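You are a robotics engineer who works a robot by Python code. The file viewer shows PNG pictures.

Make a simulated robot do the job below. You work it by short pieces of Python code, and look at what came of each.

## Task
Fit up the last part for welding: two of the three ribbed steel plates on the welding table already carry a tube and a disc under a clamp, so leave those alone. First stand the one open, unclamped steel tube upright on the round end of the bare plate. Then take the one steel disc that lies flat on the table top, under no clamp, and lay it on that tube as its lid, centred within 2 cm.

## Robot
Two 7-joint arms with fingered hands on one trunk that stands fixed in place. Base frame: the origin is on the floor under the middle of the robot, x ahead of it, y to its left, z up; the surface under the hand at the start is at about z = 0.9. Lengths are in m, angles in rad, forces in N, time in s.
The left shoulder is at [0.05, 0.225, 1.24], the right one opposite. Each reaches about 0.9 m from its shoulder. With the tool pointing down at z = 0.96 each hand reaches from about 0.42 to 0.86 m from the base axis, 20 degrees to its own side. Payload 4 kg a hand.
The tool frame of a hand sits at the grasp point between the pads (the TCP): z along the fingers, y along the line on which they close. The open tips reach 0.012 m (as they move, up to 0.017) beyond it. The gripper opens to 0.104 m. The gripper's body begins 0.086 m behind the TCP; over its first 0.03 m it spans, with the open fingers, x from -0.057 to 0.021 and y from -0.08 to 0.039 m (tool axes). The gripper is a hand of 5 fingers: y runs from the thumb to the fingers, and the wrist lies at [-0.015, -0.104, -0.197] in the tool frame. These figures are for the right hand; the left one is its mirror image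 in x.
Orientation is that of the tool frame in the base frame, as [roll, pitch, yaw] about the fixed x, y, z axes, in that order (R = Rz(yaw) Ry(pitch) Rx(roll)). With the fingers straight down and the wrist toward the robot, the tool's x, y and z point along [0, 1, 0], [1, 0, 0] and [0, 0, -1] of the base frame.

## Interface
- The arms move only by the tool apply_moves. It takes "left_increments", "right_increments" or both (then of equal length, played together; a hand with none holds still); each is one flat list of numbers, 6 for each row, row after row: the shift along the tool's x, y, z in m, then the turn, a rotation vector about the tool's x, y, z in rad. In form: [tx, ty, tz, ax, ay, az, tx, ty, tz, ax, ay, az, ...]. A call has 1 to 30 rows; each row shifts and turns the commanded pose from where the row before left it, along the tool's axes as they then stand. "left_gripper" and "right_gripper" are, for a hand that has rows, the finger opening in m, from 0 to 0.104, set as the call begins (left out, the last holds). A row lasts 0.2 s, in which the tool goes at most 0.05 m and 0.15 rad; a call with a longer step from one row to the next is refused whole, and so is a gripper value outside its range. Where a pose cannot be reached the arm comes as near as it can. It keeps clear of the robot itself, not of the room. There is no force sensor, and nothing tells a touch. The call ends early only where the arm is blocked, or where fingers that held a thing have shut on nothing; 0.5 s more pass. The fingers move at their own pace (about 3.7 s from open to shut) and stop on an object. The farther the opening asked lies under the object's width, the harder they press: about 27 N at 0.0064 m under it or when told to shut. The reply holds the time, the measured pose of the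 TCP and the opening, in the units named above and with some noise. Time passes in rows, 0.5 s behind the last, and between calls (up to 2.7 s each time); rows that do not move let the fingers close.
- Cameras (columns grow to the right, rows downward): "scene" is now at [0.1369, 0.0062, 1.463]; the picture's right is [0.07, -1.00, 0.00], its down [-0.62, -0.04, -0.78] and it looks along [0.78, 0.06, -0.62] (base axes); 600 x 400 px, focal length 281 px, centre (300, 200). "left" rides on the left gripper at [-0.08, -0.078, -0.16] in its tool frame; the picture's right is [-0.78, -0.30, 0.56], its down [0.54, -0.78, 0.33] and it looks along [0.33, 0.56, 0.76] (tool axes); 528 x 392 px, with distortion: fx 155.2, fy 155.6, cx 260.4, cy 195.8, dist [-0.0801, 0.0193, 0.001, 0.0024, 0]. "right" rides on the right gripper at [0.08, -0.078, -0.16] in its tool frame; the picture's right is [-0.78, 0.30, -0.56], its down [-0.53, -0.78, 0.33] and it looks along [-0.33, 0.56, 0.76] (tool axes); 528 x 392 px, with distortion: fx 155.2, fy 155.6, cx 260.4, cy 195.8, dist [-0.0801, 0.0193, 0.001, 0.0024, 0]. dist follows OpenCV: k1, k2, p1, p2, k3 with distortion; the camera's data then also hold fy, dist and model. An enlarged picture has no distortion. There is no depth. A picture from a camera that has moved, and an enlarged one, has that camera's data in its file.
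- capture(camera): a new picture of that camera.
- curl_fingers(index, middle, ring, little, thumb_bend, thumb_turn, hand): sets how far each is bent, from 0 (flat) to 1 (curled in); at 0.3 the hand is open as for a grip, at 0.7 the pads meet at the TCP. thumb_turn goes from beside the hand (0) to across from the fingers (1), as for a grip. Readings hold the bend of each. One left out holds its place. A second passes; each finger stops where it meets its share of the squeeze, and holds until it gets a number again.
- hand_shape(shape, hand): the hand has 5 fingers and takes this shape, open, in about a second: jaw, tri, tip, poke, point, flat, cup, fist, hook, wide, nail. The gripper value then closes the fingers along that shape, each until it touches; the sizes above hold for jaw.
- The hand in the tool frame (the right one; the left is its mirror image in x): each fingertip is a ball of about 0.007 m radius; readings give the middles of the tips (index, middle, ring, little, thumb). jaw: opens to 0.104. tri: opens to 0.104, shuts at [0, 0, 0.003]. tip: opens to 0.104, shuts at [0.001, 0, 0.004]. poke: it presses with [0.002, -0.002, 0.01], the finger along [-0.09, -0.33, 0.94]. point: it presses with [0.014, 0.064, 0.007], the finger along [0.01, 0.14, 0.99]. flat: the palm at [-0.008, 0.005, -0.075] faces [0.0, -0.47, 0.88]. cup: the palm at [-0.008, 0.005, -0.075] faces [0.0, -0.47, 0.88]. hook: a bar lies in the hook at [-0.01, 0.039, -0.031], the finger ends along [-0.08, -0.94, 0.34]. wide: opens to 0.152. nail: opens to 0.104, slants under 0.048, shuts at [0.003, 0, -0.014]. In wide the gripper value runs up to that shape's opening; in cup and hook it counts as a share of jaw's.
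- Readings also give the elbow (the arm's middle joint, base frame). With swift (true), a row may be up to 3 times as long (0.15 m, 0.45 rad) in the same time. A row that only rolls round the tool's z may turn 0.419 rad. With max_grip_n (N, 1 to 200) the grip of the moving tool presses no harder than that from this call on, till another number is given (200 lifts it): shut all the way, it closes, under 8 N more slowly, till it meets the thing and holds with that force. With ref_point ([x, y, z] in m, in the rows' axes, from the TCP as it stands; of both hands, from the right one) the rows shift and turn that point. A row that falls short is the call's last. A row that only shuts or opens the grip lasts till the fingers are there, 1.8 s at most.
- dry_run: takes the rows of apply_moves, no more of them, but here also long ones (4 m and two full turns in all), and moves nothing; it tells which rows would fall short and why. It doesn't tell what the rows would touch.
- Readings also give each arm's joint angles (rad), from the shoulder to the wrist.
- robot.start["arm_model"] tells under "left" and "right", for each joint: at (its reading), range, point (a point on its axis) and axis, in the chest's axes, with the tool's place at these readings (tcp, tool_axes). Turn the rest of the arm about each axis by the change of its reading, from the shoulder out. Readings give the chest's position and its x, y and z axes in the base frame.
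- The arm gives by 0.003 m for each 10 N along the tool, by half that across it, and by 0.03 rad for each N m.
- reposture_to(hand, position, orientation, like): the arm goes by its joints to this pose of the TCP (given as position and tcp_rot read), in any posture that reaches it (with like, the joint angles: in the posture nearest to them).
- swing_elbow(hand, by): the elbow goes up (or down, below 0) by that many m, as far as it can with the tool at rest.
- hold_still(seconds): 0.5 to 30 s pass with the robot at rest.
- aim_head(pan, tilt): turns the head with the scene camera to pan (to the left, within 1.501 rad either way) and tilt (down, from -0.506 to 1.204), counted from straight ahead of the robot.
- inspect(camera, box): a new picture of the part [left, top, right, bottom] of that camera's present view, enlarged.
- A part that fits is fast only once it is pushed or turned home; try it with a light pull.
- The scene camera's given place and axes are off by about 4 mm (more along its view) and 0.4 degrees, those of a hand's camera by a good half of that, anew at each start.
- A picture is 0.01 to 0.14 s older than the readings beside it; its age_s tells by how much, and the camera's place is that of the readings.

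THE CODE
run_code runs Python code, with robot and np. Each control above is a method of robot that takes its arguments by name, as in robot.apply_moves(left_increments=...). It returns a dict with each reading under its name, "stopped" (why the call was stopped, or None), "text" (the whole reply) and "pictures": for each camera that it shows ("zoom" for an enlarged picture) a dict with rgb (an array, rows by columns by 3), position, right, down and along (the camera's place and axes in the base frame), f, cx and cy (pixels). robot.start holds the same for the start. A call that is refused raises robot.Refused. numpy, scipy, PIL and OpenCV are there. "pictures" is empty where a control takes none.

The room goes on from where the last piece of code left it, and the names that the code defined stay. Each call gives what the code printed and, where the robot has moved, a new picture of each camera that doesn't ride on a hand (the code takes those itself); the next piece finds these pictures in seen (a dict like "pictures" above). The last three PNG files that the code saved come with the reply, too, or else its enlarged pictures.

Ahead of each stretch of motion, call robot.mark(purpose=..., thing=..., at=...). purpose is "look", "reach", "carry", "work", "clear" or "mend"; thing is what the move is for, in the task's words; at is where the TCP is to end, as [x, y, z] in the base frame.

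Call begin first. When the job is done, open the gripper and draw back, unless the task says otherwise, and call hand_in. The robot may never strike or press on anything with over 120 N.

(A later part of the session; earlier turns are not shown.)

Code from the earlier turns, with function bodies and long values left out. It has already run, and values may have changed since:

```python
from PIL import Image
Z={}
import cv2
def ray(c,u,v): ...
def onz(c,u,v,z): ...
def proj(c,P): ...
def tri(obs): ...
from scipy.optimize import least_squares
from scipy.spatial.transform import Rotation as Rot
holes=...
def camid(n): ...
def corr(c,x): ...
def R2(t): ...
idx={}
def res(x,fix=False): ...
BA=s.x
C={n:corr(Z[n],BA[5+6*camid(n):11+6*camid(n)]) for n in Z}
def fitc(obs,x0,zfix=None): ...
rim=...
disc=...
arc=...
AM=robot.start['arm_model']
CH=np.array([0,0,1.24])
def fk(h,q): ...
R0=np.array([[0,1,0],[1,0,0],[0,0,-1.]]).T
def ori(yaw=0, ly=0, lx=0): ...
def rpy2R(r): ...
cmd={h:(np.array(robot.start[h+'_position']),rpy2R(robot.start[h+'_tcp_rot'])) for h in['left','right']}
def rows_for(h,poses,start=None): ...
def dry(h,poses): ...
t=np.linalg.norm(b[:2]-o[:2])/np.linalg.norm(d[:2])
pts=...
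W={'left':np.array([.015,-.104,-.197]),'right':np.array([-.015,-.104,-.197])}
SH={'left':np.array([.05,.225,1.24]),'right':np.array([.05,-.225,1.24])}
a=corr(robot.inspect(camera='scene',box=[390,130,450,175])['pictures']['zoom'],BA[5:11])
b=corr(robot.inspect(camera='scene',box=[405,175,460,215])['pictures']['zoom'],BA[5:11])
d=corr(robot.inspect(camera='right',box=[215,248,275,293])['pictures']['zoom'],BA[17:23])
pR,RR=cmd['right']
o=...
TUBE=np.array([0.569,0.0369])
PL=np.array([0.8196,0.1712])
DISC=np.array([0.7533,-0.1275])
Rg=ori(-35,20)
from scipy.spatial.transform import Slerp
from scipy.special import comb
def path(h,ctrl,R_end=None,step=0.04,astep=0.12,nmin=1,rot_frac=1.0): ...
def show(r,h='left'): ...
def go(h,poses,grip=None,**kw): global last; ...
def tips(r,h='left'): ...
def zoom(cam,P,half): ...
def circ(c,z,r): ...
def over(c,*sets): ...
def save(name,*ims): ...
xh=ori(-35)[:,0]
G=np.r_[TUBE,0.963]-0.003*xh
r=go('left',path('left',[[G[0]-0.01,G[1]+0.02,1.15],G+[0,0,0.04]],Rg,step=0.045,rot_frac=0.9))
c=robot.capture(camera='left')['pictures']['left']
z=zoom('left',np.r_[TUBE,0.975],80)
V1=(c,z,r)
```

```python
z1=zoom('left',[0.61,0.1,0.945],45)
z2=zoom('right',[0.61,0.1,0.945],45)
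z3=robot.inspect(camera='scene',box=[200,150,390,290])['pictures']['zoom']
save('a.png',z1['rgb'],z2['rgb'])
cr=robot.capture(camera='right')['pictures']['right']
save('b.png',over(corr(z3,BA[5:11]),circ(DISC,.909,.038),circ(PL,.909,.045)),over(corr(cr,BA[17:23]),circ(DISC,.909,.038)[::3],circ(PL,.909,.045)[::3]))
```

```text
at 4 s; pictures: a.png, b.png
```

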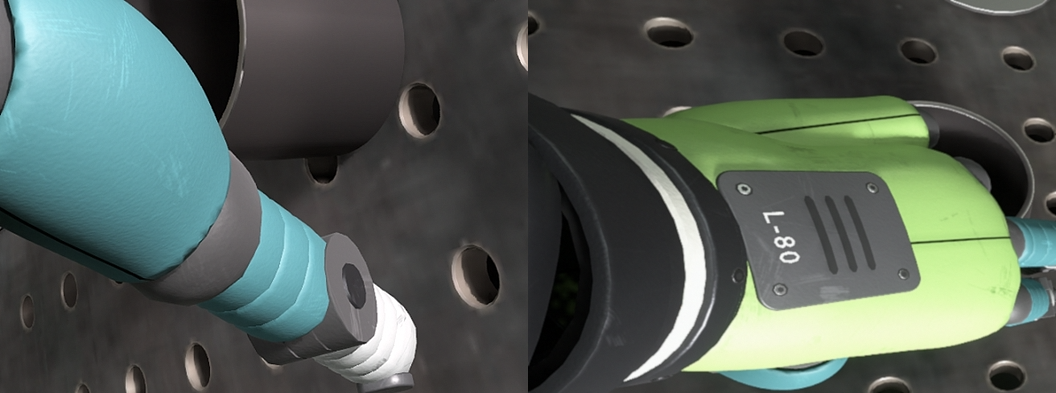

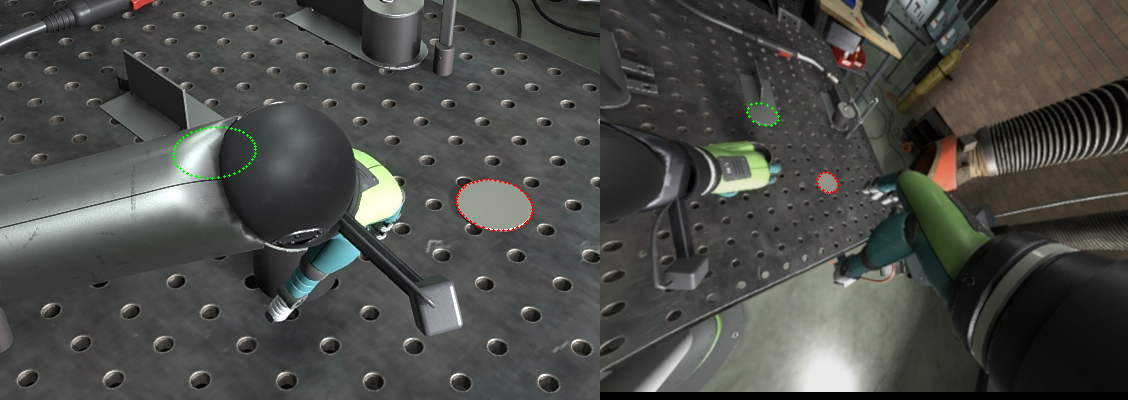

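```python
z=V1[1]
rimL=[(667-528,152),(680-528,124),(704-528,113),(727-528,129),(738-528,170),(735-528,208),(726-528,230)]
rimR=[(930-528,101),(975-528,113),(1015-528,146),(1034-528,190)]
print(fitc([(z,rimL)],[.61,.09,.974,.038],zfix=.9737))
print(fitc([(z,rimL),(corr(z2,BA[17:23]),rimR)],[.61,.09,.974,.038]))
T2=fitc([(z,rimL),(corr(z2,BA[17:23]),rimR)],[.61,.09,.974,.038],zfix=.9737)[0];print(T2)
z4=zoom('left',[*T2[:2],0.945],50)
hl=[(943-528,47),(868-528,99),(786-528,74),(991-528,136),(902-528,182),(946-528,283),(867-528,310),(845-528,8),(766-528,17)]
for zz in(.903,.905,.907):
    P=np.array([onz(z,*uv,zz)[:2] for uv in hl]);g=(P-BA[:2])@R2(BA[2])/.05;gi=np.round(g)
    print(zz,np.round((g-gi).mean(0)*.05,4),np.sqrt(((g-g.mean(0))**2).sum()/((gi-gi.mean(0))**2).sum()))
save('a.png',over(z4,circ(T2,.9737,.0381),circ(T2,.906,.0381)),over(corr(z3,BA[5:11]),circ(T2,.9737,.0381),circ(T2,.906,.0381)))
```

```text
(array([0.64  , 0.0637, 0.9737, 0.0374]), np.float64(0.0002829792274048618))
(array([0.6526, 0.0696, 0.9646, 0.0398]), np.float64(0.0004453116037695799))
[0.6428 0.0678 0.9737 0.041 ]
0.903 [-0.0032  0.0014] 1.0065794724368522
0.905 [-0.0045  0.0023] 0.9975639823120256
0.907 [-0.0057  0.0032] 0.9885484921871998
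at 4 s; pictures: a.png
```

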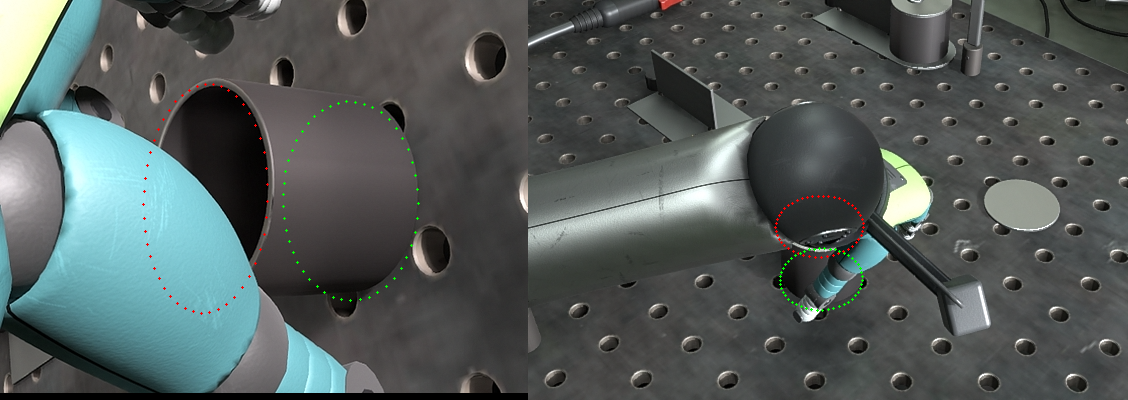

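```python
def corc(c,x):
    M=np.stack([c['right'],c['down'],c['along']],1)
    return corr(c,np.r_[M@x[:3],M@x[3:6]])
# observations: (camera dict, camera id, shot id, pixels, grid index)
OBS=[(Z[n],camid(n),camid(n),np.array(h,float),idx[n]) for n,h in holes.items()]
def addobs(c,cid,shot,pts,zt=.905):
    P=np.array([onz(c,*uv,zt)[:2] for uv in pts]);g=(P-BA[:2])@R2(BA[2])/.05
    OBS.append((c,cid,shot,np.array(pts,float),np.round(g)))
addobs(z,1,3,hl)
addobs(V1[0],1,3,[(463,206),(422,165),(380,172),(382,220),(344,223),(351,177),(374,257),(339,252),(397,135),(429,88),(410,77),(380,88),(322,247),(337,281)])
def runBA():
    global B2
    ns=max(o[2] for o in OBS)+1
    def f(x):
        r=[]
        for c,cid,sh,px,gi in OBS:
            cc=corc(c,x[5+6*cid:11+6*cid]+x[23+6*sh:29+6*sh])
            P=x[:2]+(gi*x[4])@R2(x[2]).T;P=np.c_[P,np.full(len(P),x[3])]
            r+=list(((proj(cc,P)-px)/0.7).ravel())
        r+=list(x[5:]/np.array([.003,.003,.005]+[.005]*3+([.002]*3+[.003]*3)*2+([.0004]*3+[.001]*3)*ns))
        r.append((x[4]-.05)/PS)
        return np.array(r)
    s=least_squares(f,np.r_[BA[:5],np.zeros(18+6*ns)],x_scale=.01,loss='soft_l1')
    B2=s.x;print(np.round(s.x[:5],5),'\n',np.round(s.x[5:23].reshape(3,6),4),s.fun.std(),np.round(np.sqrt(np.diag(np.linalg.inv(s.jac.T@s.jac)))[:5],4))
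PS=1e-3;runBA();PS=1e-5;runBA()
def K(c,cid):return corc(c,B2[5+6*cid:11+6*cid])
C={n:K(Z[n],camid(n)) for n in Z}
rim=[(C[n],p) for n,(_,p) in zip(['tube','Ltube','Rtube'],rim)];disc=[(C[n],p) for n,(_,p) in zip(['disc','Ldisc','Rdisc'],disc)];arc=[(C[n],p) for n,(_,p) in zip(['plate','Lplate','Rplate'],arc)]
ro=fitc(rim,[.56,.03,.98,.04]);print('rim old',ro);print('disc',fitc(disc,[.76,-.13,.91,.04]));print('arc',fitc(arc,[.84,.17,.91,.05]))
r4=[(158,142),(180,95),(213,78),(250,97),(270,145),(273,195),(264,245)]
print('rim new',fitc([(K(z4,1),r4),(K(z2,2),rimR)],[.64,.06,.974,.038]),fitc([(K(z4,1),r4)],[.64,.06,.974,.038],zfix=ro[0][2]),fitc([(K(z2,2),rimR)],[.64,.06,.974,.038],zfix=ro[0][2]))
print('base new',fitc([(K(z4,1),[(380,106),(405,132),(419,185),(410,240),(385,278),(360,292)])],[.64,.06,.905,.038],zfix=B2[3]))
```

```text
[0.716   0.0399  0.84225 0.89833 0.05097] 
 [[-0.0054 -0.001  -0.0019  0.0016 -0.0023  0.0045]
 [-0.0027  0.0008  0.0019  0.0001 -0.0026 -0.0009]
 [-0.0005 -0.0024  0.0002 -0.0013 -0.0001  0.0009]] 5.022386914298335 [0.002  0.0013 0.0021 0.0019 0.0002]
[0.70861 0.03954 0.84345 0.9054  0.05   ] 
 [[-0.0047 -0.0004  0.0032  0.0015 -0.0032  0.0038]
 [-0.0005  0.0011  0.     -0.0011 -0.003  -0.0013]
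 [-0.0033 -0.0011 -0.0002 -0.0008 -0.0007 -0.    ]] 5.072306311043677 [0.0013 0.0017 0.0022 0.0016 0.    ]
rim old (array([0.5686, 0.0393, 0.9716, 0.0384]), np.float64(0.0004049437589387783))
disc (array([ 0.7528, -0.1248,  0.9076,  0.0379]), np.float64(0.00028544706463974357))
arc (array([0.82  , 0.1736, 0.9077, 0.0446]), np.float64(0.0008238192292508147))
rim new (array([0.6501, 0.0701, 0.9677, 0.0392]), np.float64(0.0004870132479050313)) (array([0.6447, 0.067 , 0.9716, 0.0379]), np.float64(0.0002714908701381156)) (array([0.6464, 0.0695, 0.9716, 0.0403]), np.float64(0.00044446321502208285))
base new (array([0.6447, 0.0672, 0.9054, 0.0378]), np.float64(0.000344559864193764))
at 4 s; pictures: none, as the robot has not moved
```

```python
OBS.pop();PS=1e-3;runBA();PS=1e-5;runBA()
C={n:K(Z[n],camid(n)) for n in Z}
rim=[(C[n],p) for n,(_,p) in zip(['tube','Ltube','Rtube'],rim)];disc=[(C[n],p) for n,(_,p) in zip(['disc','Ldisc','Rdisc'],disc)];arc=[(C[n],p) for n,(_,p) in zip(['plate','Lplate','Rplate'],arc)]
ro=fitc(rim,[.56,.03,.98,.04]);print('rim old',ro);print('disc',fitc(disc,[.76,-.13,.91,.04]));print('arc',fitc(arc,[.84,.17,.91,.05]))
T2=fitc([(K(z4,1),r4)],[.64,.06,.974,.038],zfix=ro[0][2])[0];print(T2)
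assert np.linalg.norm(T2[:2]-[.645,.066])<.006
TUBE=T2[:2];ZR=T2[2]
G=np.r_[TUBE,ZR-0.011]-0.0015*xh
robot.mark(purpose='reach',thing='open steel tube',at=G.tolist())
r=go('left',path('left',[G+[0,0,0.034]],step=0.03))
z=K(zoom('left',np.r_[TUBE,0.965],70),1)
save('a.png',over(z,circ(TUBE,ZR,.0381),tips(r),circ(TUBE,B2[3],.0381)))
V2=(z,r)
```

```text
[0.71437 0.04005 0.84187 0.89949 0.0508 ] 
 [[-0.0059 -0.0007 -0.0011  0.0015 -0.002   0.0047]
 [-0.0023  0.0013  0.0019  0.     -0.0028 -0.0006]
 [-0.0014 -0.0021 -0.0001 -0.0016 -0.0001  0.0011]] 1.9592906848943095 [0.0021 0.0014 0.0022 0.0019 0.0002]
[0.70773 0.04044 0.84305 0.90504 0.05   ] 
 [[-0.0058  0.0003  0.0028  0.0015 -0.0029  0.004 ]
 [-0.0005  0.0024  0.0006 -0.0012 -0.0035 -0.0011]
 [-0.0045 -0.0008 -0.0007 -0.0011 -0.0006  0.0003]] 1.9621948921820427 [0.0014 0.0019 0.0022 0.0016 0.    ]
rim old (array([0.5679, 0.0403, 0.971 , 0.0384]), np.float64(0.0004219751839600897))
disc (array([ 0.7526, -0.124 ,  0.9064,  0.0379]), np.float64(0.00027234810299509813))
arc (array([0.8194, 0.1746, 0.9071, 0.0446]), np.float64(0.000859584503818421))
[0.6453 0.0686 0.971  0.038 ]
stopped None t 5.2
  position [0.647, 0.0666, 0.9949]
  tcp_rot [-3.141, -0.348, 0.961]
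  opening 0.1021
  bend [0.31, 0.3, 0.95, 0.96, 0.3, 0.97]
  fingertips [[-0.0088, 0.0577, 0.0029], [0.0081, 0.0597, 0.0041], [0.0243, -0.0071, -0.056], [0.036, -0.009, -0.0617], [0.0002, -0.0599, 0.0019]]
  joint angles [1.26, 0.459, -1.297, 1.593, 0.721, -1.253, 0.405]
  elbow [0.3601, 0.3659, 1.1452]
  err [ 0.0026 -0.0008  0.0009] [ 0.001 -0.001 -0.001]
at 5 s; pictures: scene, a.png
```

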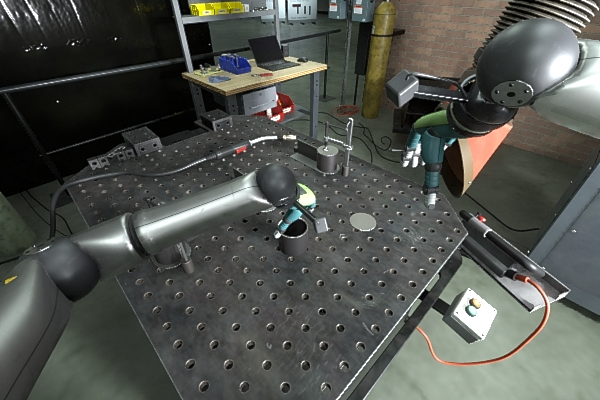

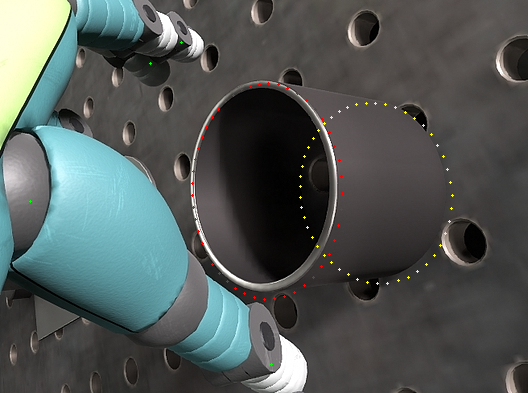

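```python
zr=zoom('left',np.r_[TUBE,0.965],70)
print(zr['position'],zr['cx'],zr['cy'],z['cx'],z['cy'],K(zr,1)['position']-z['position'])
def resid():
    for c,cid,sh,px,gi in OBS[9:]:
        x=B2;cc=corc(c,x[5+6*cid:11+6*cid]+x[23+6*sh:29+6*sh])
        P=x[:2]+(gi*x[4])@R2(x[2]).T;P=np.c_[P,np.full(len(P),x[3])]
        print(np.round(np.c_[px,proj(cc,P)-px],1))
resid()
zs=robot.inspect(camera='scene',box=[258,205,333,265])['pictures']['zoom']
zw=robot.inspect(camera='left',box=[270,130,450,264])['pictures']['zoom']
save('a.png',zr['rgb'],zs['rgb']);save('b.png',zw['rgb'])
```

```text
[0.5073 0.0047 1.1171] 193.3 81.8 193.3 81.8 [0. 0. 0.]
[[ 4.15e+02  4.70e+01 -1.00e-01 -7.00e-01]
 [ 3.40e+02  9.90e+01 -5.00e-01 -5.00e-01]
 [ 2.58e+02  7.40e+01 -6.00e-01 -4.00e-01]
 [ 4.63e+02  1.36e+02  1.00e+00  4.00e-01]
 [ 3.74e+02  1.82e+02  1.00e+00  1.00e-01]
 [ 4.18e+02  2.83e+02  1.00e-01  7.00e-01]
 [ 3.39e+02  3.10e+02 -1.60e+00 -3.00e-01]
 [ 3.17e+02  8.00e+00 -7.20e+00  2.06e+01]
 [ 2.38e+02  1.70e+01  1.00e-01 -5.00e-01]]
at 5 s; pictures: a.png, b.png
```

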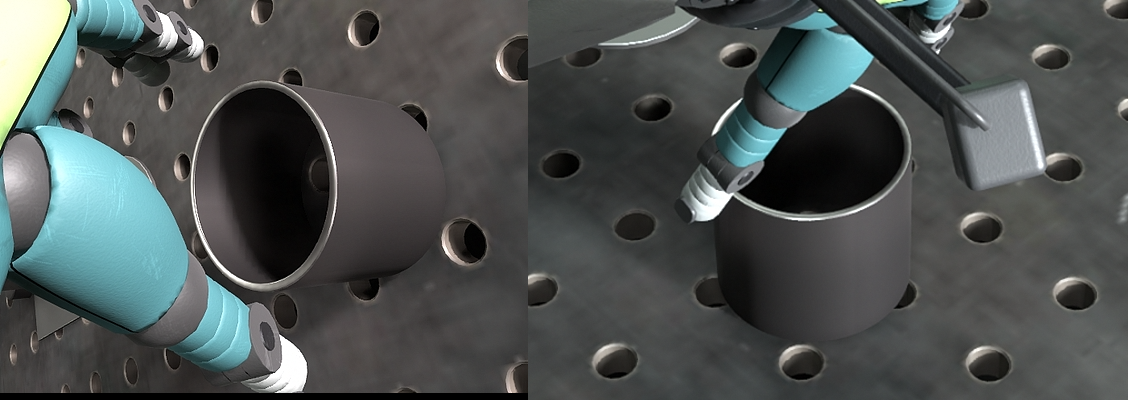

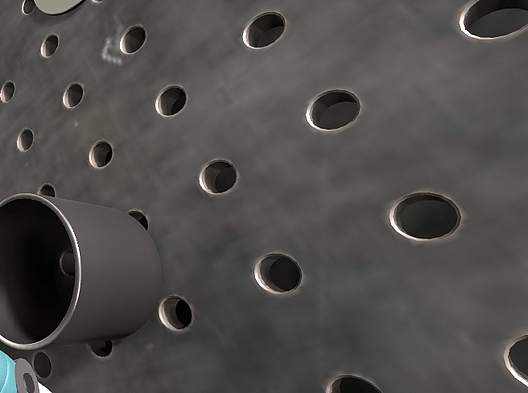

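```python
c_,cid,sh,px,gi=OBS[9];m=np.arange(9)!=7;OBS[9]=(c_,cid,sh,px[m],gi[m])
addobs(zw,1,4,[(426,216),(333,109),(264,30),(171,101),(133,39),(218,177),(278,273),(176,313),(101,154),(73,96),(50,46),(25,139)])
addobs(zr,1,4,[(464,242),(363,28),(210,57),(165,100),(128,132)])
PS=1e-3;runBA();PS=1e-5;runBA();resid()
C={n:K(Z[n],camid(n)) for n in Z}
rim=[(C[n],p) for n,(_,p) in zip(['tube','Ltube','Rtube'],rim)];disc=[(C[n],p) for n,(_,p) in zip(['disc','Ldisc','Rdisc'],disc)];arc=[(C[n],p) for n,(_,p) in zip(['plate','Lplate','Rplate'],arc)]
ro=fitc(rim,[.56,.03,.98,.04]);print('rim old',ro);print('disc',fitc(disc,[.76,-.13,.91,.04]));print('arc',fitc(arc,[.84,.17,.91,.05]))
r5=[(191,195),(199,135),(225,95),(263,80),(305,97),(330,138),(337,185),(328,238),(300,279),(263,292),(222,275),(199,240)]
r6=[(912-528,146),(893-528,104),(893-528,188),(810-528,221),(860-528,210),(760-528,212),(727-528,110)]
print(fitc([(K(zr,1),r5),(K(zs,0),r6)],[.64,.06,.974,.038]))
print(fitc([(K(zr,1),r5)],[.64,.06,.974,.038],zfix=ro[0][2]),fitc([(zr,r5)],[.64,.06,.974,.038],zfix=ro[0][2]))
print(tips(r))
```

```text
[0.71291 0.03972 0.84146 0.89983 0.05071] 
 [[-0.0058  0.0001 -0.0011  0.0015 -0.0017  0.005 ]
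 [-0.0016  0.0021  0.0016  0.0005 -0.0023 -0.0005]
 [-0.0019 -0.0012 -0.0003 -0.0018 -0.0001  0.0014]] 0.6711355414427403 [0.0016 0.0012 0.0021 0.0017 0.0001]
[0.7081  0.03896 0.84284 0.90478 0.05   ] 
 [[-0.0045  0.0004  0.0032  0.0015 -0.0028  0.0042]
 [-0.0015  0.0016 -0.     -0.0007 -0.0029 -0.001 ]
 [-0.0034 -0.0003  0.0001 -0.0012 -0.0005  0.0004]] 0.8112323410530397 [0.0013 0.0018 0.0021 0.0015 0.    ]
[[ 4.15e+02  4.70e+01 -3.00e-01 -4.00e-01]
 [ 3.40e+02  9.90e+01 -6.00e-01 -3.00e-01]
 [ 2.58e+02  7.40e+01 -5.00e-01 -1.00e-01]
 [ 4.63e+02  1.36e+02  7.00e-01  4.00e-01]
 [ 3.74e+02  1.82e+02  8.00e-01  0.00e+00]
 [ 4.18e+02  2.83e+02 -1.00e-01  3.00e-01]
 [ 3.39e+02  3.10e+02 -1.60e+00 -6.00e-01]
 [ 2.38e+02  1.70e+01  2.00e-01 -1.00e-01]]
[[ 4.26e+02  2.16e+02 -4.00e-01  1.00e-01]
 [ 3.33e+02  1.09e+02  5.00e-01  4.00e-01]
 [ 2.64e+02  3.00e+01  2.00e-01 -8.00e-01]
 [ 1.71e+02  1.01e+02 -1.00e-01 -6.00e-01]
 [ 1.33e+02  3.90e+01 -2.00e-01 -0.00e+00]
 [ 2.18e+02  1.77e+02  2.00e-01 -5.00e-01]
 [ 2.78e+02  2.73e+02  2.00e-01  4.00e-01]
 [ 1.76e+02  3.13e+02 -6.00e-01  3.00e-01]
 [ 1.01e+02  1.54e+02 -4.00e-01  1.00e-01]
 [ 7.30e+01  9.60e+01 -2.00e-01 -1.00e+00]
 [ 5.00e+01  4.60e+01 -6.00e-01 -8.00e-01]
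 [ 2.50e+01  1.39e+02 -1.00e-01  6.00e-01]]
[[ 4.64e+02  2.42e+02  0.00e+00  1.00e-01]
 [ 3.63e+02  2.80e+01  5.00e-01  4.00e-01]
 [ 2.10e+02  5.70e+01 -7.00e-01  9.00e-01]
 [ 1.65e+02  1.00e+02  6.00e-01 -1.30e+00]
 [ 1.28e+02  1.32e+02  7.00e-01  1.10e+00]]
rim old (array([0.5691, 0.0391, 0.9698, 0.0385]), np.float64(0.0006540862879780665))
disc (array([ 0.7537, -0.1256,  0.9057,  0.038 ]), np.float64(0.0005979275292842056))
arc (array([0.8219, 0.174 , 0.9053, 0.0448]), np.float64(0.0011340437860590193))
(array([0.6497, 0.0679, 0.9702, 0.0386]), np.float64(0.0003314992094544838))
(array([0.65  , 0.0681, 0.9698, 0.0387]), np.float64(0.0003172942696725545)) (array([0.6479, 0.0653, 0.9698, 0.0383]), np.float64(0.00032497732753906906))
[[0.69013439 0.02759494 0.98914073]
 [0.7011064  0.03980931 0.99377476]
 [0.64335159 0.07371712 1.05583386]
 [0.64698231 0.08222585 1.06518316]
 [0.59836699 0.10158075 0.99321547]]
at 5 s; pictures: none, as the robot has not moved
```

```python
PS=1e-2;runBA()
C={n:K(Z[n],camid(n)) for n in Z}
rim=[(C[n],p) for n,(_,p) in zip(['tube','Ltube','Rtube'],rim)];disc=[(C[n],p) for n,(_,p) in zip(['disc','Ldisc','Rdisc'],disc)];arc=[(C[n],p) for n,(_,p) in zip(['plate','Lplate','Rplate'],arc)]
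ro=fitc(rim,[.56,.03,.98,.04]);print('rim old',ro);print('disc',fitc(disc,[.76,-.13,.91,.04]));print('arc',fitc(arc,[.84,.17,.91,.05]))
print(fitc([(K(zr,1),r5),(K(zs,0),r6)],[.64,.06,.974,.038]))
print(fitc([(K(zr,1),r5),(K(z4,1),r4)],[.64,.06,.974,.038]))
print(fitc([(K(zr,1),r5)],[.64,.06,.974,.038],zfix=ro[0][2]))
RIB0=tri([(C['plate'],297,164),(C['Lplate'],226,141),(C['Rplate'],806-528,153)]);RIB1=tri([(C['plate'],167,77),(C['Lplate'],57,157),(C['Rplate'],764-528,9)])
print(RIB0,RIB1,tri([(C['plate'],113,198),(C['Lplate'],89,282),(C['Rplate'],683-528,71)]))
print('done1 lid',fitc([(C['done1'],[(231,214),(345,217),(288,188),(290,243)])],[1,0,.98,.04],zfix=ro[0][2]+.006))
print('done1 arc',fitc([(C['done1'],[(351,305),(340,328),(300,342),(260,336),(345,293)])],[1,0,.91,.04],zfix=0.9025))
```

```text
[0.713   0.03969 0.84143 0.89976 0.05072] 
 [[-0.0058  0.0001 -0.0012  0.0015 -0.0017  0.005 ]
 [-0.0016  0.0021  0.0017  0.0005 -0.0023 -0.0005]
 [-0.0019 -0.0012 -0.0003 -0.0018 -0.0001  0.0014]] 0.6700049960852272 [0.0016 0.0012 0.0021 0.0017 0.0001]
rim old (array([0.5707, 0.0397, 0.9673, 0.0389]), np.float64(0.000375054225530073))
disc (array([ 0.7573, -0.127 ,  0.9022,  0.0384]), np.float64(0.0002110231287826392))
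arc (array([0.825 , 0.175 , 0.9031, 0.0451]), np.float64(0.0007796219743486011))
(array([0.6525, 0.0691, 0.9674, 0.0391]), np.float64(0.0003375338407927083))
(array([0.6526, 0.0696, 0.9671, 0.0389]), np.float64(0.0005376432459778778))
(array([0.6526, 0.0691, 0.9673, 0.039 ]), np.float64(0.00031887038549275595))
(array([0.85598479, 0.20919579, 0.96184402]), [np.float64(0.0004944925651080278), np.float64(0.0005118665163672362), np.float64(0.000203953610682354)]) (array([0.93549007, 0.29715611, 0.96138019]), [np.float64(0.0003494755776798134), np.float64(0.00033705755308084456), np.float64(5.3569336997032725e-05)]) (array([0.90115996, 0.32793503, 0.90231449]), [np.float64(0.0003394664217352248), np.float64(0.0003363871980258097), np.float64(0.00021479436615885292)])
done1 lid (array([ 1.0548, -0.0221,  0.9733,  0.0389]), np.float64(0.00017831017811544052))
done1 arc (array([ 1.0517, -0.026 ,  0.9025,  0.0453]), np.float64(0.0007668232407324121))
at 5 s; pictures: none, as the robot has not moved
```

```python
TUBE=np.array([.6526,.0692]);ZR=.9673;ZT=.8998;PL=np.array([.825,.175]);DISC=np.array([.7573,-.127])
G=np.r_[TUBE,ZR-0.011]-0.0015*xh
robot.mark(purpose='reach',thing='open steel tube',at=G.tolist())
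r=go('left',path('left',[G+[0,0,0.032],G+[0,0,0.025],G],step=0.012))
z=K(zoom('left',np.r_[TUBE,0.955],70),1)
a=over(z,circ(TUBE,ZR,.039),tips(r),circ(TUBE,ZT,.039))
r=go('left',[cmd['left']],grip=0.06,max_grip_n=22)
z=K(zoom('left',np.r_[TUBE,0.955],70),1);V3=(z,r)
save('a.png',a,over(z,circ(TUBE,ZR,.039),tips(r),circ(TUBE,ZT,.039)))
print(tips(r))
```

```text
stopped None t 6.7
  position [0.6531, 0.0672, 0.9576]
  tcp_rot [3.14, -0.348, 0.962]
  opening 0.1021
  bend [0.31, 0.3, 0.95, 0.96, 0.3, 0.97]
  fingertips [[-0.0088, 0.0577, 0.0029], [0.0081, 0.0597, 0.0041], [0.0243, -0.0071, -0.056], [0.036, -0.009, -0.0617], [0.0002, -0.0599, 0.0019]]
  joint angles [1.204, 0.447, -1.316, 1.545, 0.667, -1.185, 0.407]
  elbow [0.3541, 0.3588, 1.1284]
  err [ 0.0014 -0.0008  0.0013] [-0.001 -0.001 -0.002]
stopped None t 8.0
  position [0.6533, 0.0673, 0.9579]
  tcp_rot [3.14, -0.348, 0.962]
  opening 0.0731
  bend [0.43, 0.43, 0.98, 0.99, 0.42, 0.99]
  fingertips [[-0.009, 0.0418, 0.0037], [0.0087, 0.0419, 0.0042], [0.0255, -0.0069, -0.0589], [0.0357, -0.0085, -0.0656], [-0.0001, -0.043, 0.0034]]
  joint angles [1.204, 0.445, -1.316, 1.543, 0.668, -1.187, 0.405]
  elbow [0.3542, 0.3592, 1.1282]
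  err [ 0.0016 -0.0007  0.0016] [-0.001 -0.001 -0.002]
[[0.68346507 0.03746804 0.95141521]
 [0.69316076 0.05119981 0.95698136]
 [0.64978691 0.0744901  1.0219549 ]
 [0.65264299 0.08140346 1.03172927]
 [0.61865267 0.09278092 0.95460533]]
at 8 s; pictures: scene, a.png
```

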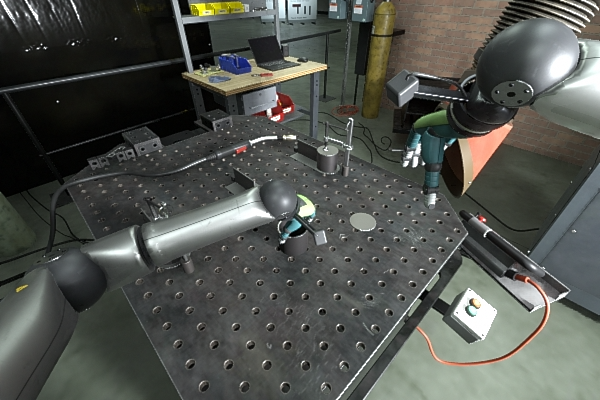

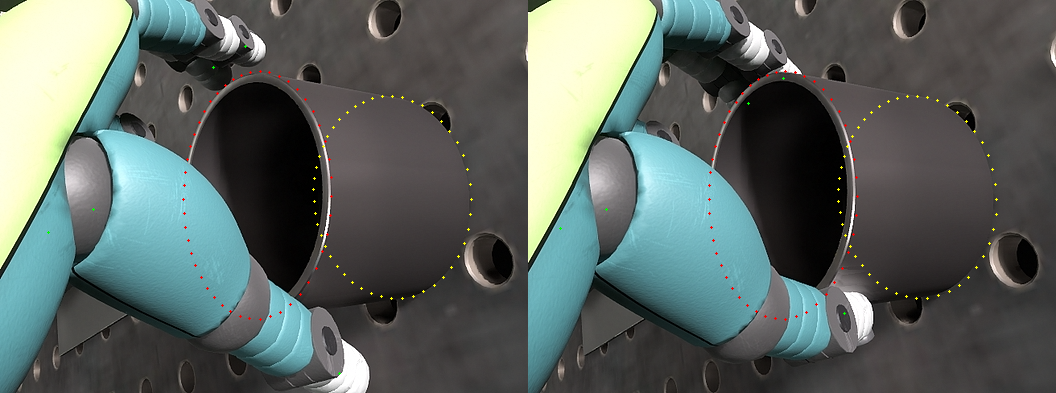

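```python
ud=(RIB1[0]-RIB0[0])[:2];ud/=np.linalg.norm(ud)
TG=PL+0.001*ud
Pp=G+np.r_[TG-TUBE,0.003]
robot.mark(purpose='carry',thing='open steel tube',at=Pp.tolist())
r=go('left',path('left',[G+[0,0,0.02],G+[0.004,0.002,0.03]],step=0.012))
z=K(zoom('left',np.r_[TUBE,0.985],70),1)
d=np.array(r['left_position'])-np.array(V3[1]['left_position'])
save('a.png',over(z,circ(TUBE,ZR,.039)+d,tips(r),circ(TUBE,ZT,.039)+d))
if r['left_opening']>0.07 and not r['stopped']:
    r=go('left',path('left',[G+[0.03,0.01,0.06],Pp+[-0.01,-0.03,0.06],Pp+[-0.002,-0.002,0.02]],step=0.032))
    z=K(zoom('left',np.r_[TG,0.965],80),1);V4=(z,r)
    d=np.array(r['left_position'])-np.array(V3[1]['left_position'])
    z2=K(zoom('right',np.r_[TG,0.945],40),2)
    save('b.png',over(z,circ(TUBE,ZR,.039)+d,circ(PL,.903,.045),circ(TUBE,ZT,.039)+d),over(z2,circ(TUBE,ZR,.039)+d,circ(PL,.903,.045),circ(TUBE,ZT,.039)+d))
```

```text
stopped None t 9.3
  position [0.6551, 0.0689, 0.9854]
  tcp_rot [3.14, -0.348, 0.962]
  opening 0.0722
  bend [0.43, 0.43, 1.0, 1.0, 0.43, 0.99]
  fingertips [[-0.009, 0.0418, 0.0037], [0.0087, 0.0419, 0.0042], [0.025, -0.0049, -0.0654], [0.0367, -0.0052, -0.0707], [-0.0001, -0.043, 0.0034]]
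  joint angles [1.257, 0.452, -1.307, 1.553, 0.719, -1.22, 0.391]
  elbow [0.3595, 0.3572, 1.146]
  err [-0.0006 -0.0011 -0.0009] [-0.001 -0.001 -0.002]
stopped None t 11.6
  position [0.8236, 0.1726, 0.978]
  tcp_rot [3.14, -0.348, 0.962]
  opening 0.072
  bend [0.43, 0.43, 1.0, 1.0, 0.43, 0.98]
  fingertips [[-0.009, 0.0418, 0.0037], [0.0087, 0.0419, 0.0042], [0.0248, -0.004, -0.0654], [0.0367, -0.0052, -0.0707], [-0.0026, -0.0437, 0.0028]]
  joint angles [1.36, 0.209, -1.19, 0.586, 1.049, -0.864, -0.346]
  elbow [0.3893, 0.28, 1.1751]
  err [ 0.0008  0.0001 -0.0013] [-0.001 -0.001 -0.002]
at 12 s; pictures: scene, a.png, b.png
```

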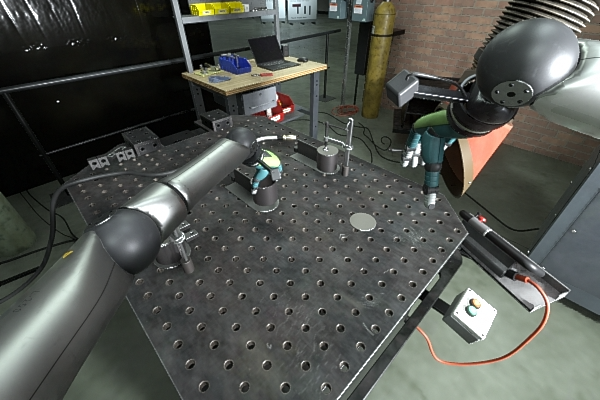

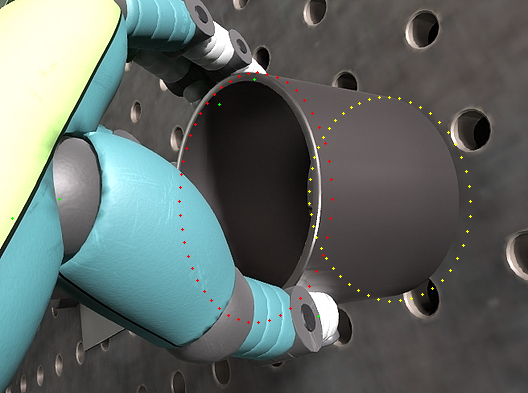

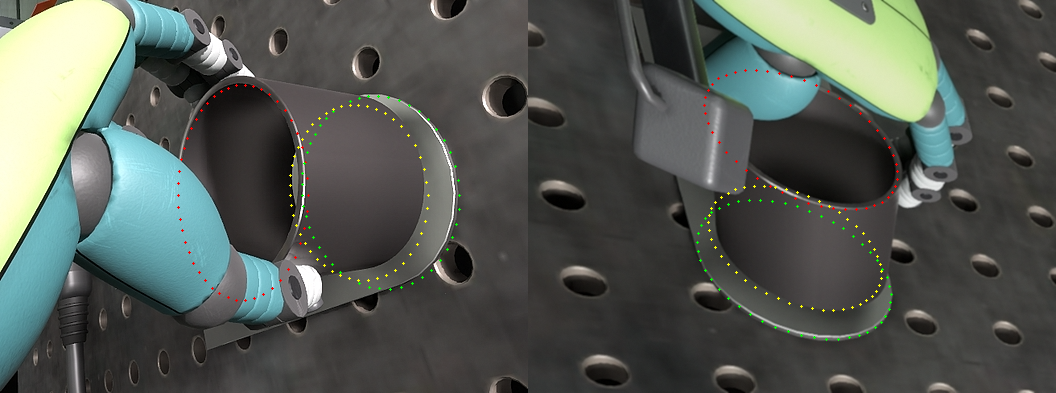

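```python
rr=robot.capture(camera='scene');print([k for k in rr.keys()])
z=K(zoom('left',np.r_[TG,0.945],55),1)
z2=K(zoom('right',np.r_[TG,0.945],35),2)
z3=K(zoom('scene',np.r_[TG,0.945],45),0)
d=np.array(rr.get('left_position',r['left_position']))-np.array(V3[1]['left_position']);print(d,TUBE+d[:2],TG)
o=lambda z:over(z,circ(TUBE,ZR,.039)+d,circ(PL,.903,.045),circ(TUBE,ZT,.039)+d)
save('a.png',o(z),o(z2));save('b.png',o(z3))
```

```text
['stopped', 'text', 'taken', 'pictures']
[0.1703 0.1053 0.0201] [0.8229 0.1745] [0.82567055 0.17574186]
at 12 s; pictures: a.png, b.png
```

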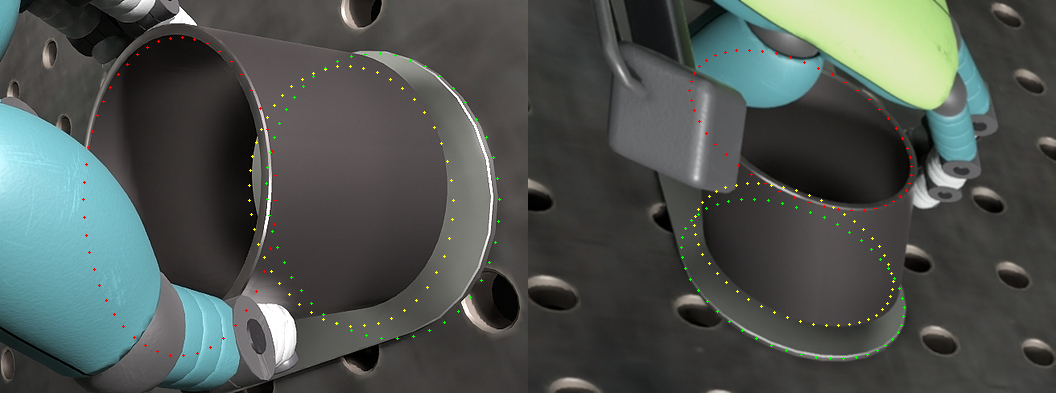

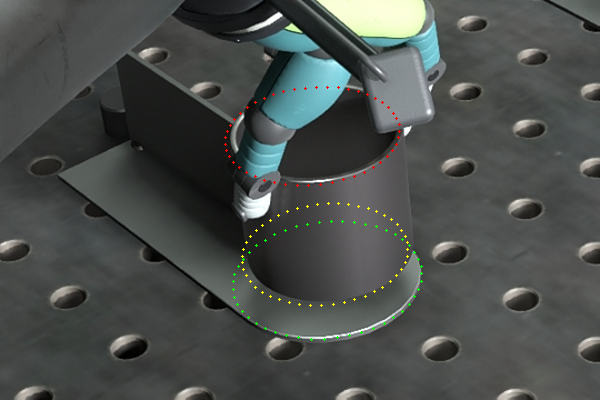

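```python
Pp=Pp+[0,0.0005,-0.0005]
robot.mark(purpose='carry',thing='open steel tube',at=Pp.tolist())
r=go('left',path('left',[Pp+[0,0,0.012],Pp],step=0.007))
z=K(zoom('left',np.r_[TG,0.945],60),1)
a=over(z,circ(TG,ZR+.003,.039),circ(PL,.903,.045),circ(TG,.903,.039))
robot.mark(purpose='clear',thing='open steel tube',at=(Pp+[0,0,0.045]).tolist())
r=go('left',[cmd['left']],grip=0.102)
z=K(zoom('left',np.r_[TG,0.945],60),1);V5=(z,r)
save('a.png',a,over(z,circ(TG,ZR+.003,.039),circ(PL,.903,.045),circ(TG,.903,.039)))
for yaw,ly,lx in[(-60,25,0),(-65,30,0),(-70,30,0),(-75,30,0),(-70,35,0),(-60,25,-2),(-55,20,-3),(-45,15,-3),(10,-20,0),(0,-15,0),(-10,-10,-2)]:
    print(yaw,ly,lx,round(np.linalg.norm(np.r_[DISC,.905]+ori(yaw,ly,lx)@W['left']-SH['left']),3),dry('left',[([*PL,1.02],Rg),([*DISC,0.96],ori(yaw,ly,lx)),([*DISC,0.905],ori(yaw,ly,lx))]).split('\n')[0])
```

```text
stopped None t 12.7
  position [0.8258, 0.1731, 0.9612]
  tcp_rot [3.14, -0.348, 0.962]
  opening 0.072
  bend [0.43, 0.43, 1.0, 1.0, 0.43, 0.99]
  fingertips [[-0.009, 0.0418, 0.0037], [0.0087, 0.0419, 0.0042], [0.0248, -0.004, -0.0654], [0.0367, -0.0052, -0.0707], [-0.0013, -0.0428, 0.0024]]
  joint angles [1.339, 0.187, -1.182, 0.534, 1.051, -0.826, -0.377]
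  elbow [0.3892, 0.2718, 1.1661]
  err [ 0.001  -0.0019  0.0024] [-0.001 -0.001 -0.002]
stopped None t 14.4
  position [0.8254, 0.174, 0.9591]
  tcp_rot [3.14, -0.348, 0.962]
  opening 0.1026
  bend [0.31, 0.31, 0.95, 0.97, 0.31, 0.97]
  fingertips [[-0.0081, 0.0565, 0.0034], [0.0093, 0.0586, 0.005], [0.0254, -0.0073, -0.0565], [0.0371, -0.0085, -0.0639], [0.0008, -0.0581, 0.002]]
  joint angles [1.337, 0.188, -1.182, 0.534, 1.051, -0.826, -0.377]
  elbow [0.3911, 0.2723, 1.1671]
  err [ 0.0006 -0.001   0.0003] [-0.001 -0.001 -0.002]
-60 25 0 0.682 every row is in reach
-65 30 0 0.674 every row is in reach
-70 30 0 0.674 every row is in reach
-75 30 0 0.676 every row is in reach
-70 35 0 0.666 every row is in reach
-60 25 -2 0.678 every row is in reach
-55 20 -3 0.682 every row is in reach
-45 15 -3 0.686 left hand would fall short: row 3 (row 3: the arm is stretched; short by 0.027 m and 0.0 rad; no clear posture reaches the last pose from here)
10 -20 0 0.676 every row is in reach
0 -15 0 0.684 left hand would fall short: row 3 (row 3: the arm is stretched; short by 0.008 m and 0.0 rad; no clear posture reaches the last pose from here)
-10 -10 -2 0.686 left hand would fall short: row 3 (row 3: the arm is stretched; short by 0.024 m and 0.0 rad; no clear posture reaches the last pose from here)
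at 14 s; pictures: scene, a.png
```

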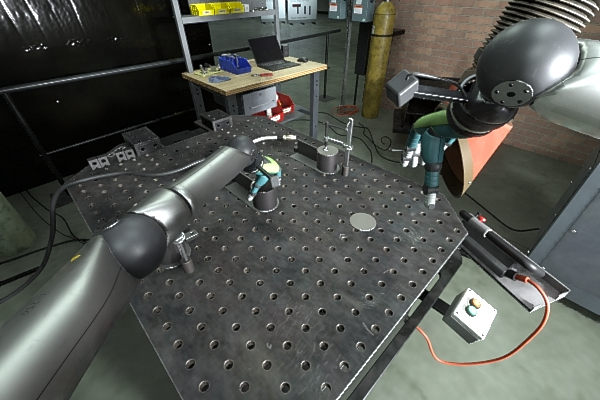

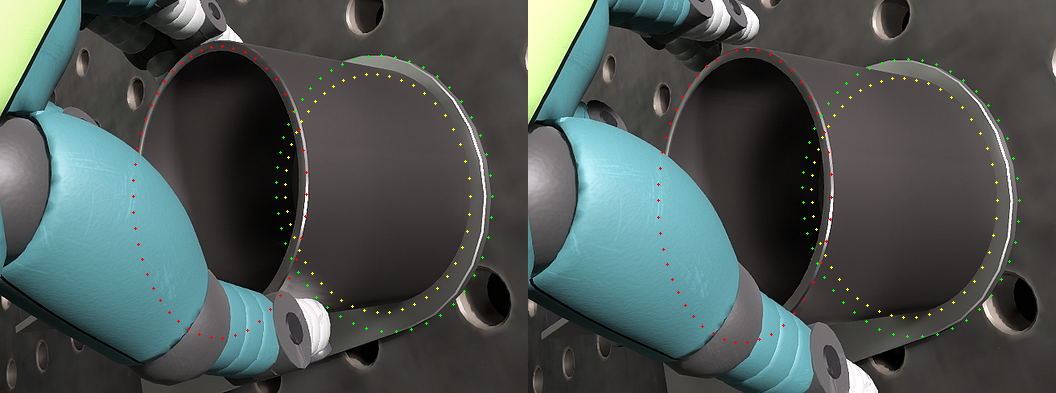

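```python
Rd=ori(-66,30,0)
p0=cmd['left'][0].copy()
up=[(p0+[0,0,dz],Rg) for dz in(0.006,0.018,0.034)]
keep=cmd['left'];cmd['left']=up[-1]
poses=up+path('left',[p0+[-0.005,-0.01,0.075],[DISC[0],DISC[1]+0.04,1.0],[*DISC,0.94]],Rd,step=0.042)[1:]
cmd['left']=keep
rw=np.array(rows_for('left',poses)).reshape(-1,6);print(np.round(np.linalg.norm(rw[:,:3],axis=1),3))
t=dry('left',poses);print(t)
if t.startswith('every'):
    robot.mark(purpose='reach',thing='steel disc',at=[*DISC.tolist(),0.905])
    r=go('left',poses)
    r=robot.hand_shape(shape='nail',hand='left');show(r);print(tips(r))
    z=K(zoom('left',np.r_[DISC,0.93],75),1);V6=(z,r)
    z2=K(zoom('right',np.r_[DISC,0.93],45),2)
    z3=K(zoom('scene',np.r_[DISC,0.93],45),0)
    o=lambda z:over(z,circ(DISC,.9028,.0384),tips(r))
    save('a.png',o(z),o(z2));save('b.png',o(z3))
```

```text
[0.006 0.012 0.016 0.036 0.031 0.036 0.04  0.041 0.04  0.036 0.031 0.023
 0.015]
every row is in reach
left fingertips at the last pose, as now bent (base frame): [[0.776, -0.183, 0.934], [0.791, -0.177, 0.942], [0.75, -0.124, 1.002], [0.756, -0.12, 1.014], [0.736, -0.075, 0.939]]
stopped None t 17.5
  position [0.7585, -0.1256, 0.9412]
  tcp_rot [3.138, -0.519, 0.422]
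  opening 0.1022
  bend [0.31, 0.31, 0.95, 0.96, 0.31, 0.97]
  fingertips [[-0.0081, 0.0565, 0.0034], [0.0093, 0.0586, 0.005], [0.0247, -0.0071, -0.0551], [0.0357, -0.008, -0.0617], [0.0008, -0.0581, 0.002]]
  joint angles [1.333, -0.206, -1.435, 0.511, 1.126, -0.663, -0.52]
  elbow [0.3812, 0.1329, 1.1625]
  err [0.0012 0.0014 0.0012] [-0.002 -0.005 -0.003]
stopped None t 18.4
  position [0.7586, -0.1251, 0.9412]
  tcp_rot [3.138, -0.519, 0.422]
  opening 0.0965
  bend [0.31, 0.9, 0.95, 0.96, 0.33, 0.97]
  fingertips [[-0.0015, 0.055, 0.003], [0.0099, -0.0028, -0.0425], [0.0247, -0.0071, -0.0551], [0.0357, -0.008, -0.0617], [-0.0005, -0.0589, 0.002]]
  joint angles [1.333, -0.202, -1.435, 0.517, 1.124, -0.663, -0.518]
  elbow [0.3809, 0.1339, 1.1636]
  err [0.0013 0.0019 0.0012] [-0.002 -0.005 -0.003]
[[ 0.78121135 -0.17524859  0.93802263]
 [ 0.74600633 -0.12751761  0.98300496]
 [ 0.75025581 -0.12084661  1.00127323]
 [ 0.75560601 -0.11743198  1.0124574 ]
 [ 0.73508317 -0.07110262  0.93903163]]
at 21 s; pictures: scene, a.png, b.png
```

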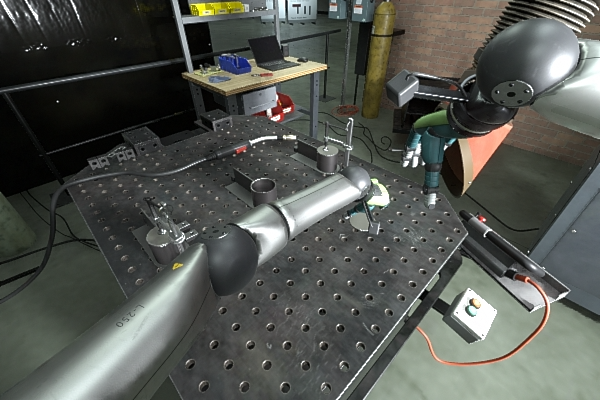

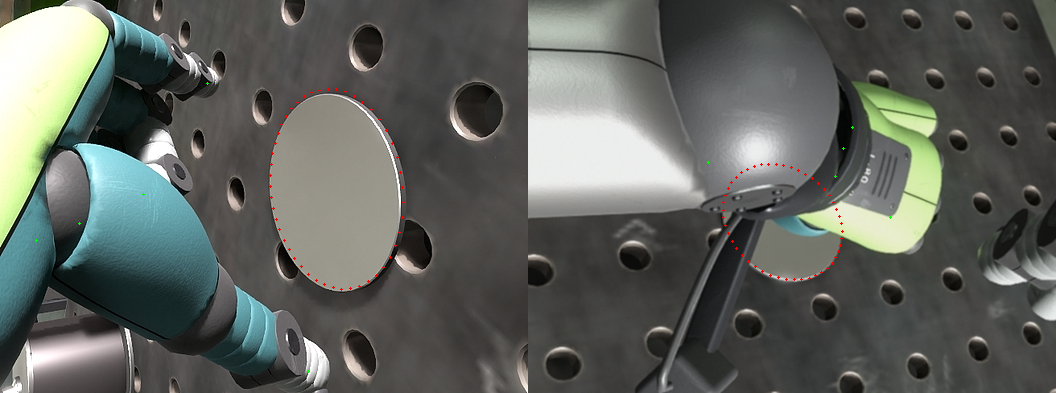

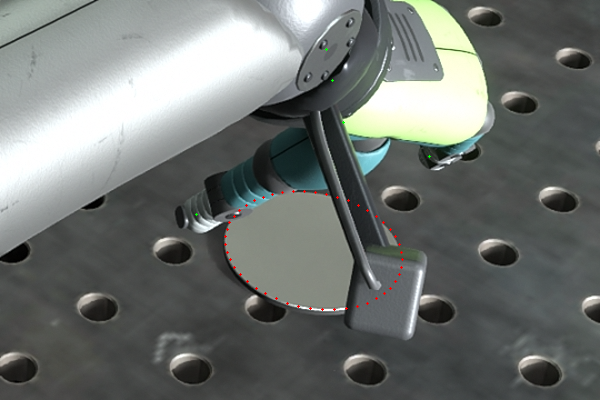

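```python
zraw=zoom('left',np.r_[DISC,0.93],75)
zd=zoom('left',np.r_[DISC,0.903],45)
save('b.png',zraw['rgb'],zd['rgb'])
r=go('left',path('left',[[DISC[0]-0.001,DISC[1],0.918]],step=0.008),grip=0.088)
print(tips(r))
z=K(zoom('left',np.r_[DISC,0.91],70),1);V7=(z,r)
zt=K(zoom('left',tips(r)[4],22),1);zi=K(zoom('left',tips(r)[0],22),1)
save('a.png',over(z,circ(DISC,.9028,.0384),tips(r)),over(zt,tips(r)),over(zi,tips(r)))
```

```text
stopped None t 26.4
  position [0.7586, -0.1282, 0.9201]
  tcp_rot [3.138, -0.519, 0.422]
  opening 0.0911
  bend [0.35, 0.93, 0.95, 0.96, 0.35, 0.98]
  fingertips [[-0.0008, 0.0508, 0.0055], [0.0087, -0.0038, -0.0465], [0.0247, -0.0071, -0.0551], [0.0359, -0.0088, -0.0622], [0.0001, -0.0527, 0.003]]
  joint angles [1.3, -0.229, -1.429, 0.459, 1.124, -0.625, -0.553]
  elbow [0.3746, 0.1269, 1.1518]
  err [ 0.0023 -0.0012  0.0021] [-0.002 -0.005 -0.003]
[[ 0.78118734 -0.17376535  0.91508596]
 [ 0.74283194 -0.13093092  0.96477987]
 [ 0.75025581 -0.12394661  0.98017323]
 [ 0.75521108 -0.11983039  0.99188826]
 [ 0.73854175 -0.07944993  0.91738027]]
at 26 s; pictures: scene, b.png, a.png
```

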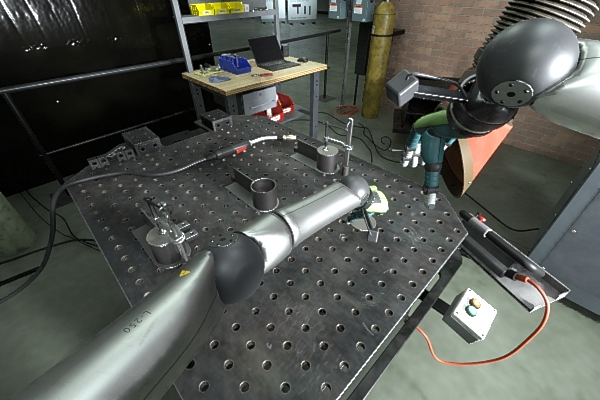

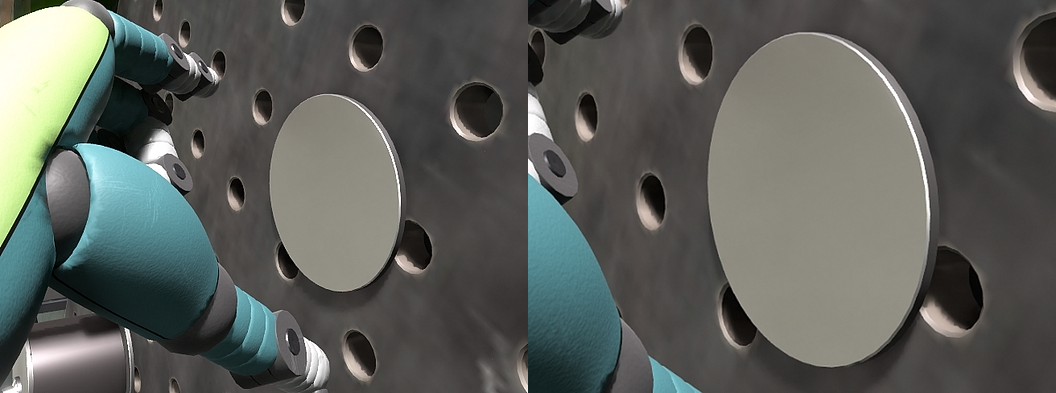

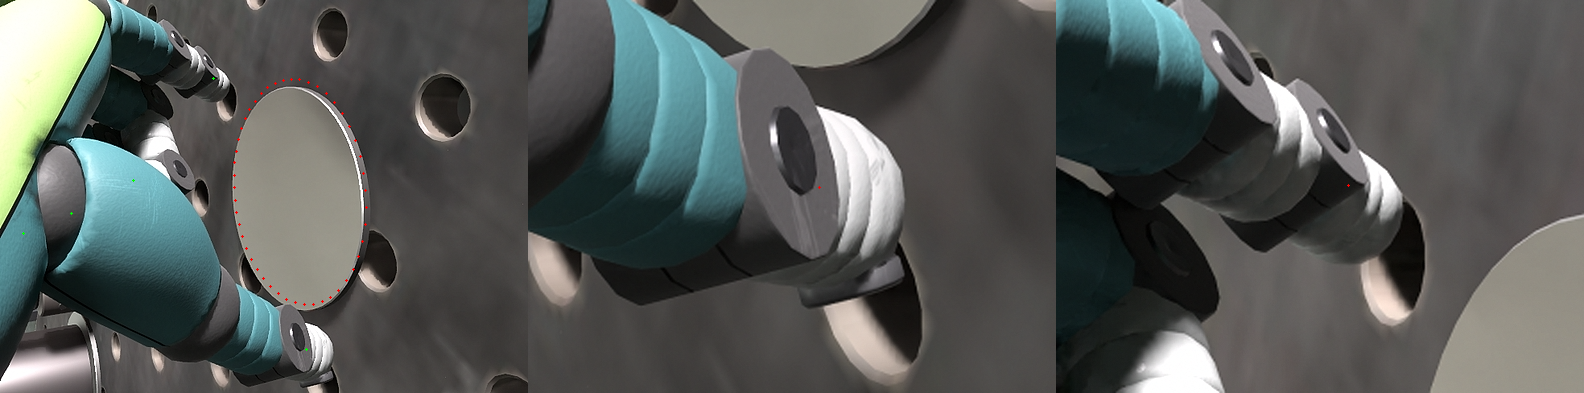

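```python
zr7=zoom('left',np.r_[DISC,0.91],70)
addobs(zraw,1,5,[(477,110),(366,47),(262,105),(236,193),(358,353),(198,142)])
runBA()
dp=[(708-528,175),(722-528,97),(760-528,46),(803-528,32),(860-528,51),(904-528,111),(929-528,213),(920-528,287),(880-528,348),(830-528,367),(780-528,347),(730-528,280)]
print(fitc([(K(zd,1),dp)],[.757,-.127,.903,.038],zfix=B2[3]+.003))
C={n:K(Z[n],camid(n)) for n in Z}
disc=[(C[n],p) for n,(_,p) in zip(['disc','Ldisc','Rdisc'],disc)]
print(fitc(disc+[(K(zd,1),dp)],[.757,-.127,.903,.038]))
a=onz(K(zd,1),929-528,213,B2[3]+.003);print(proj(K(zd,1),[a,a-[0,0,.003],a-[0,0,.004]])+[528,0])
print(zr7['position'],zr7['position']-rpy2R(r['left_tcp_rot'])@[-.08,-.078,-.16])
zs=zoom('scene',tips(r)[4],18)
save('a.png',zr7['rgb'],zs['rgb'])
```

```text
[0.71516 0.039   0.84152 0.89903 0.05086] 
 [[-0.005  -0.0008 -0.0013  0.0015 -0.0018  0.005 ]
 [-0.002   0.0006  0.0021  0.     -0.0022 -0.0008]
 [-0.0004 -0.0018  0.0004 -0.0017  0.0001  0.0014]] 0.6906347277797847 [0.0014 0.0009 0.002  0.0017 0.0001]
(array([ 0.7597, -0.1275,  0.902 ,  0.0384]), np.float64(0.00024916235236897497))
(array([ 0.7593, -0.1277,  0.9021,  0.0384]), np.float64(0.00038493315121483347))
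[[928.99306225 213.01609495]
 [939.63320952 212.00121912]
 [943.14070924 211.66666767]]
[ 0.5906 -0.1155  1.0188] [ 0.75842647 -0.12628076  0.91979469]
at 26 s; pictures: a.png
```

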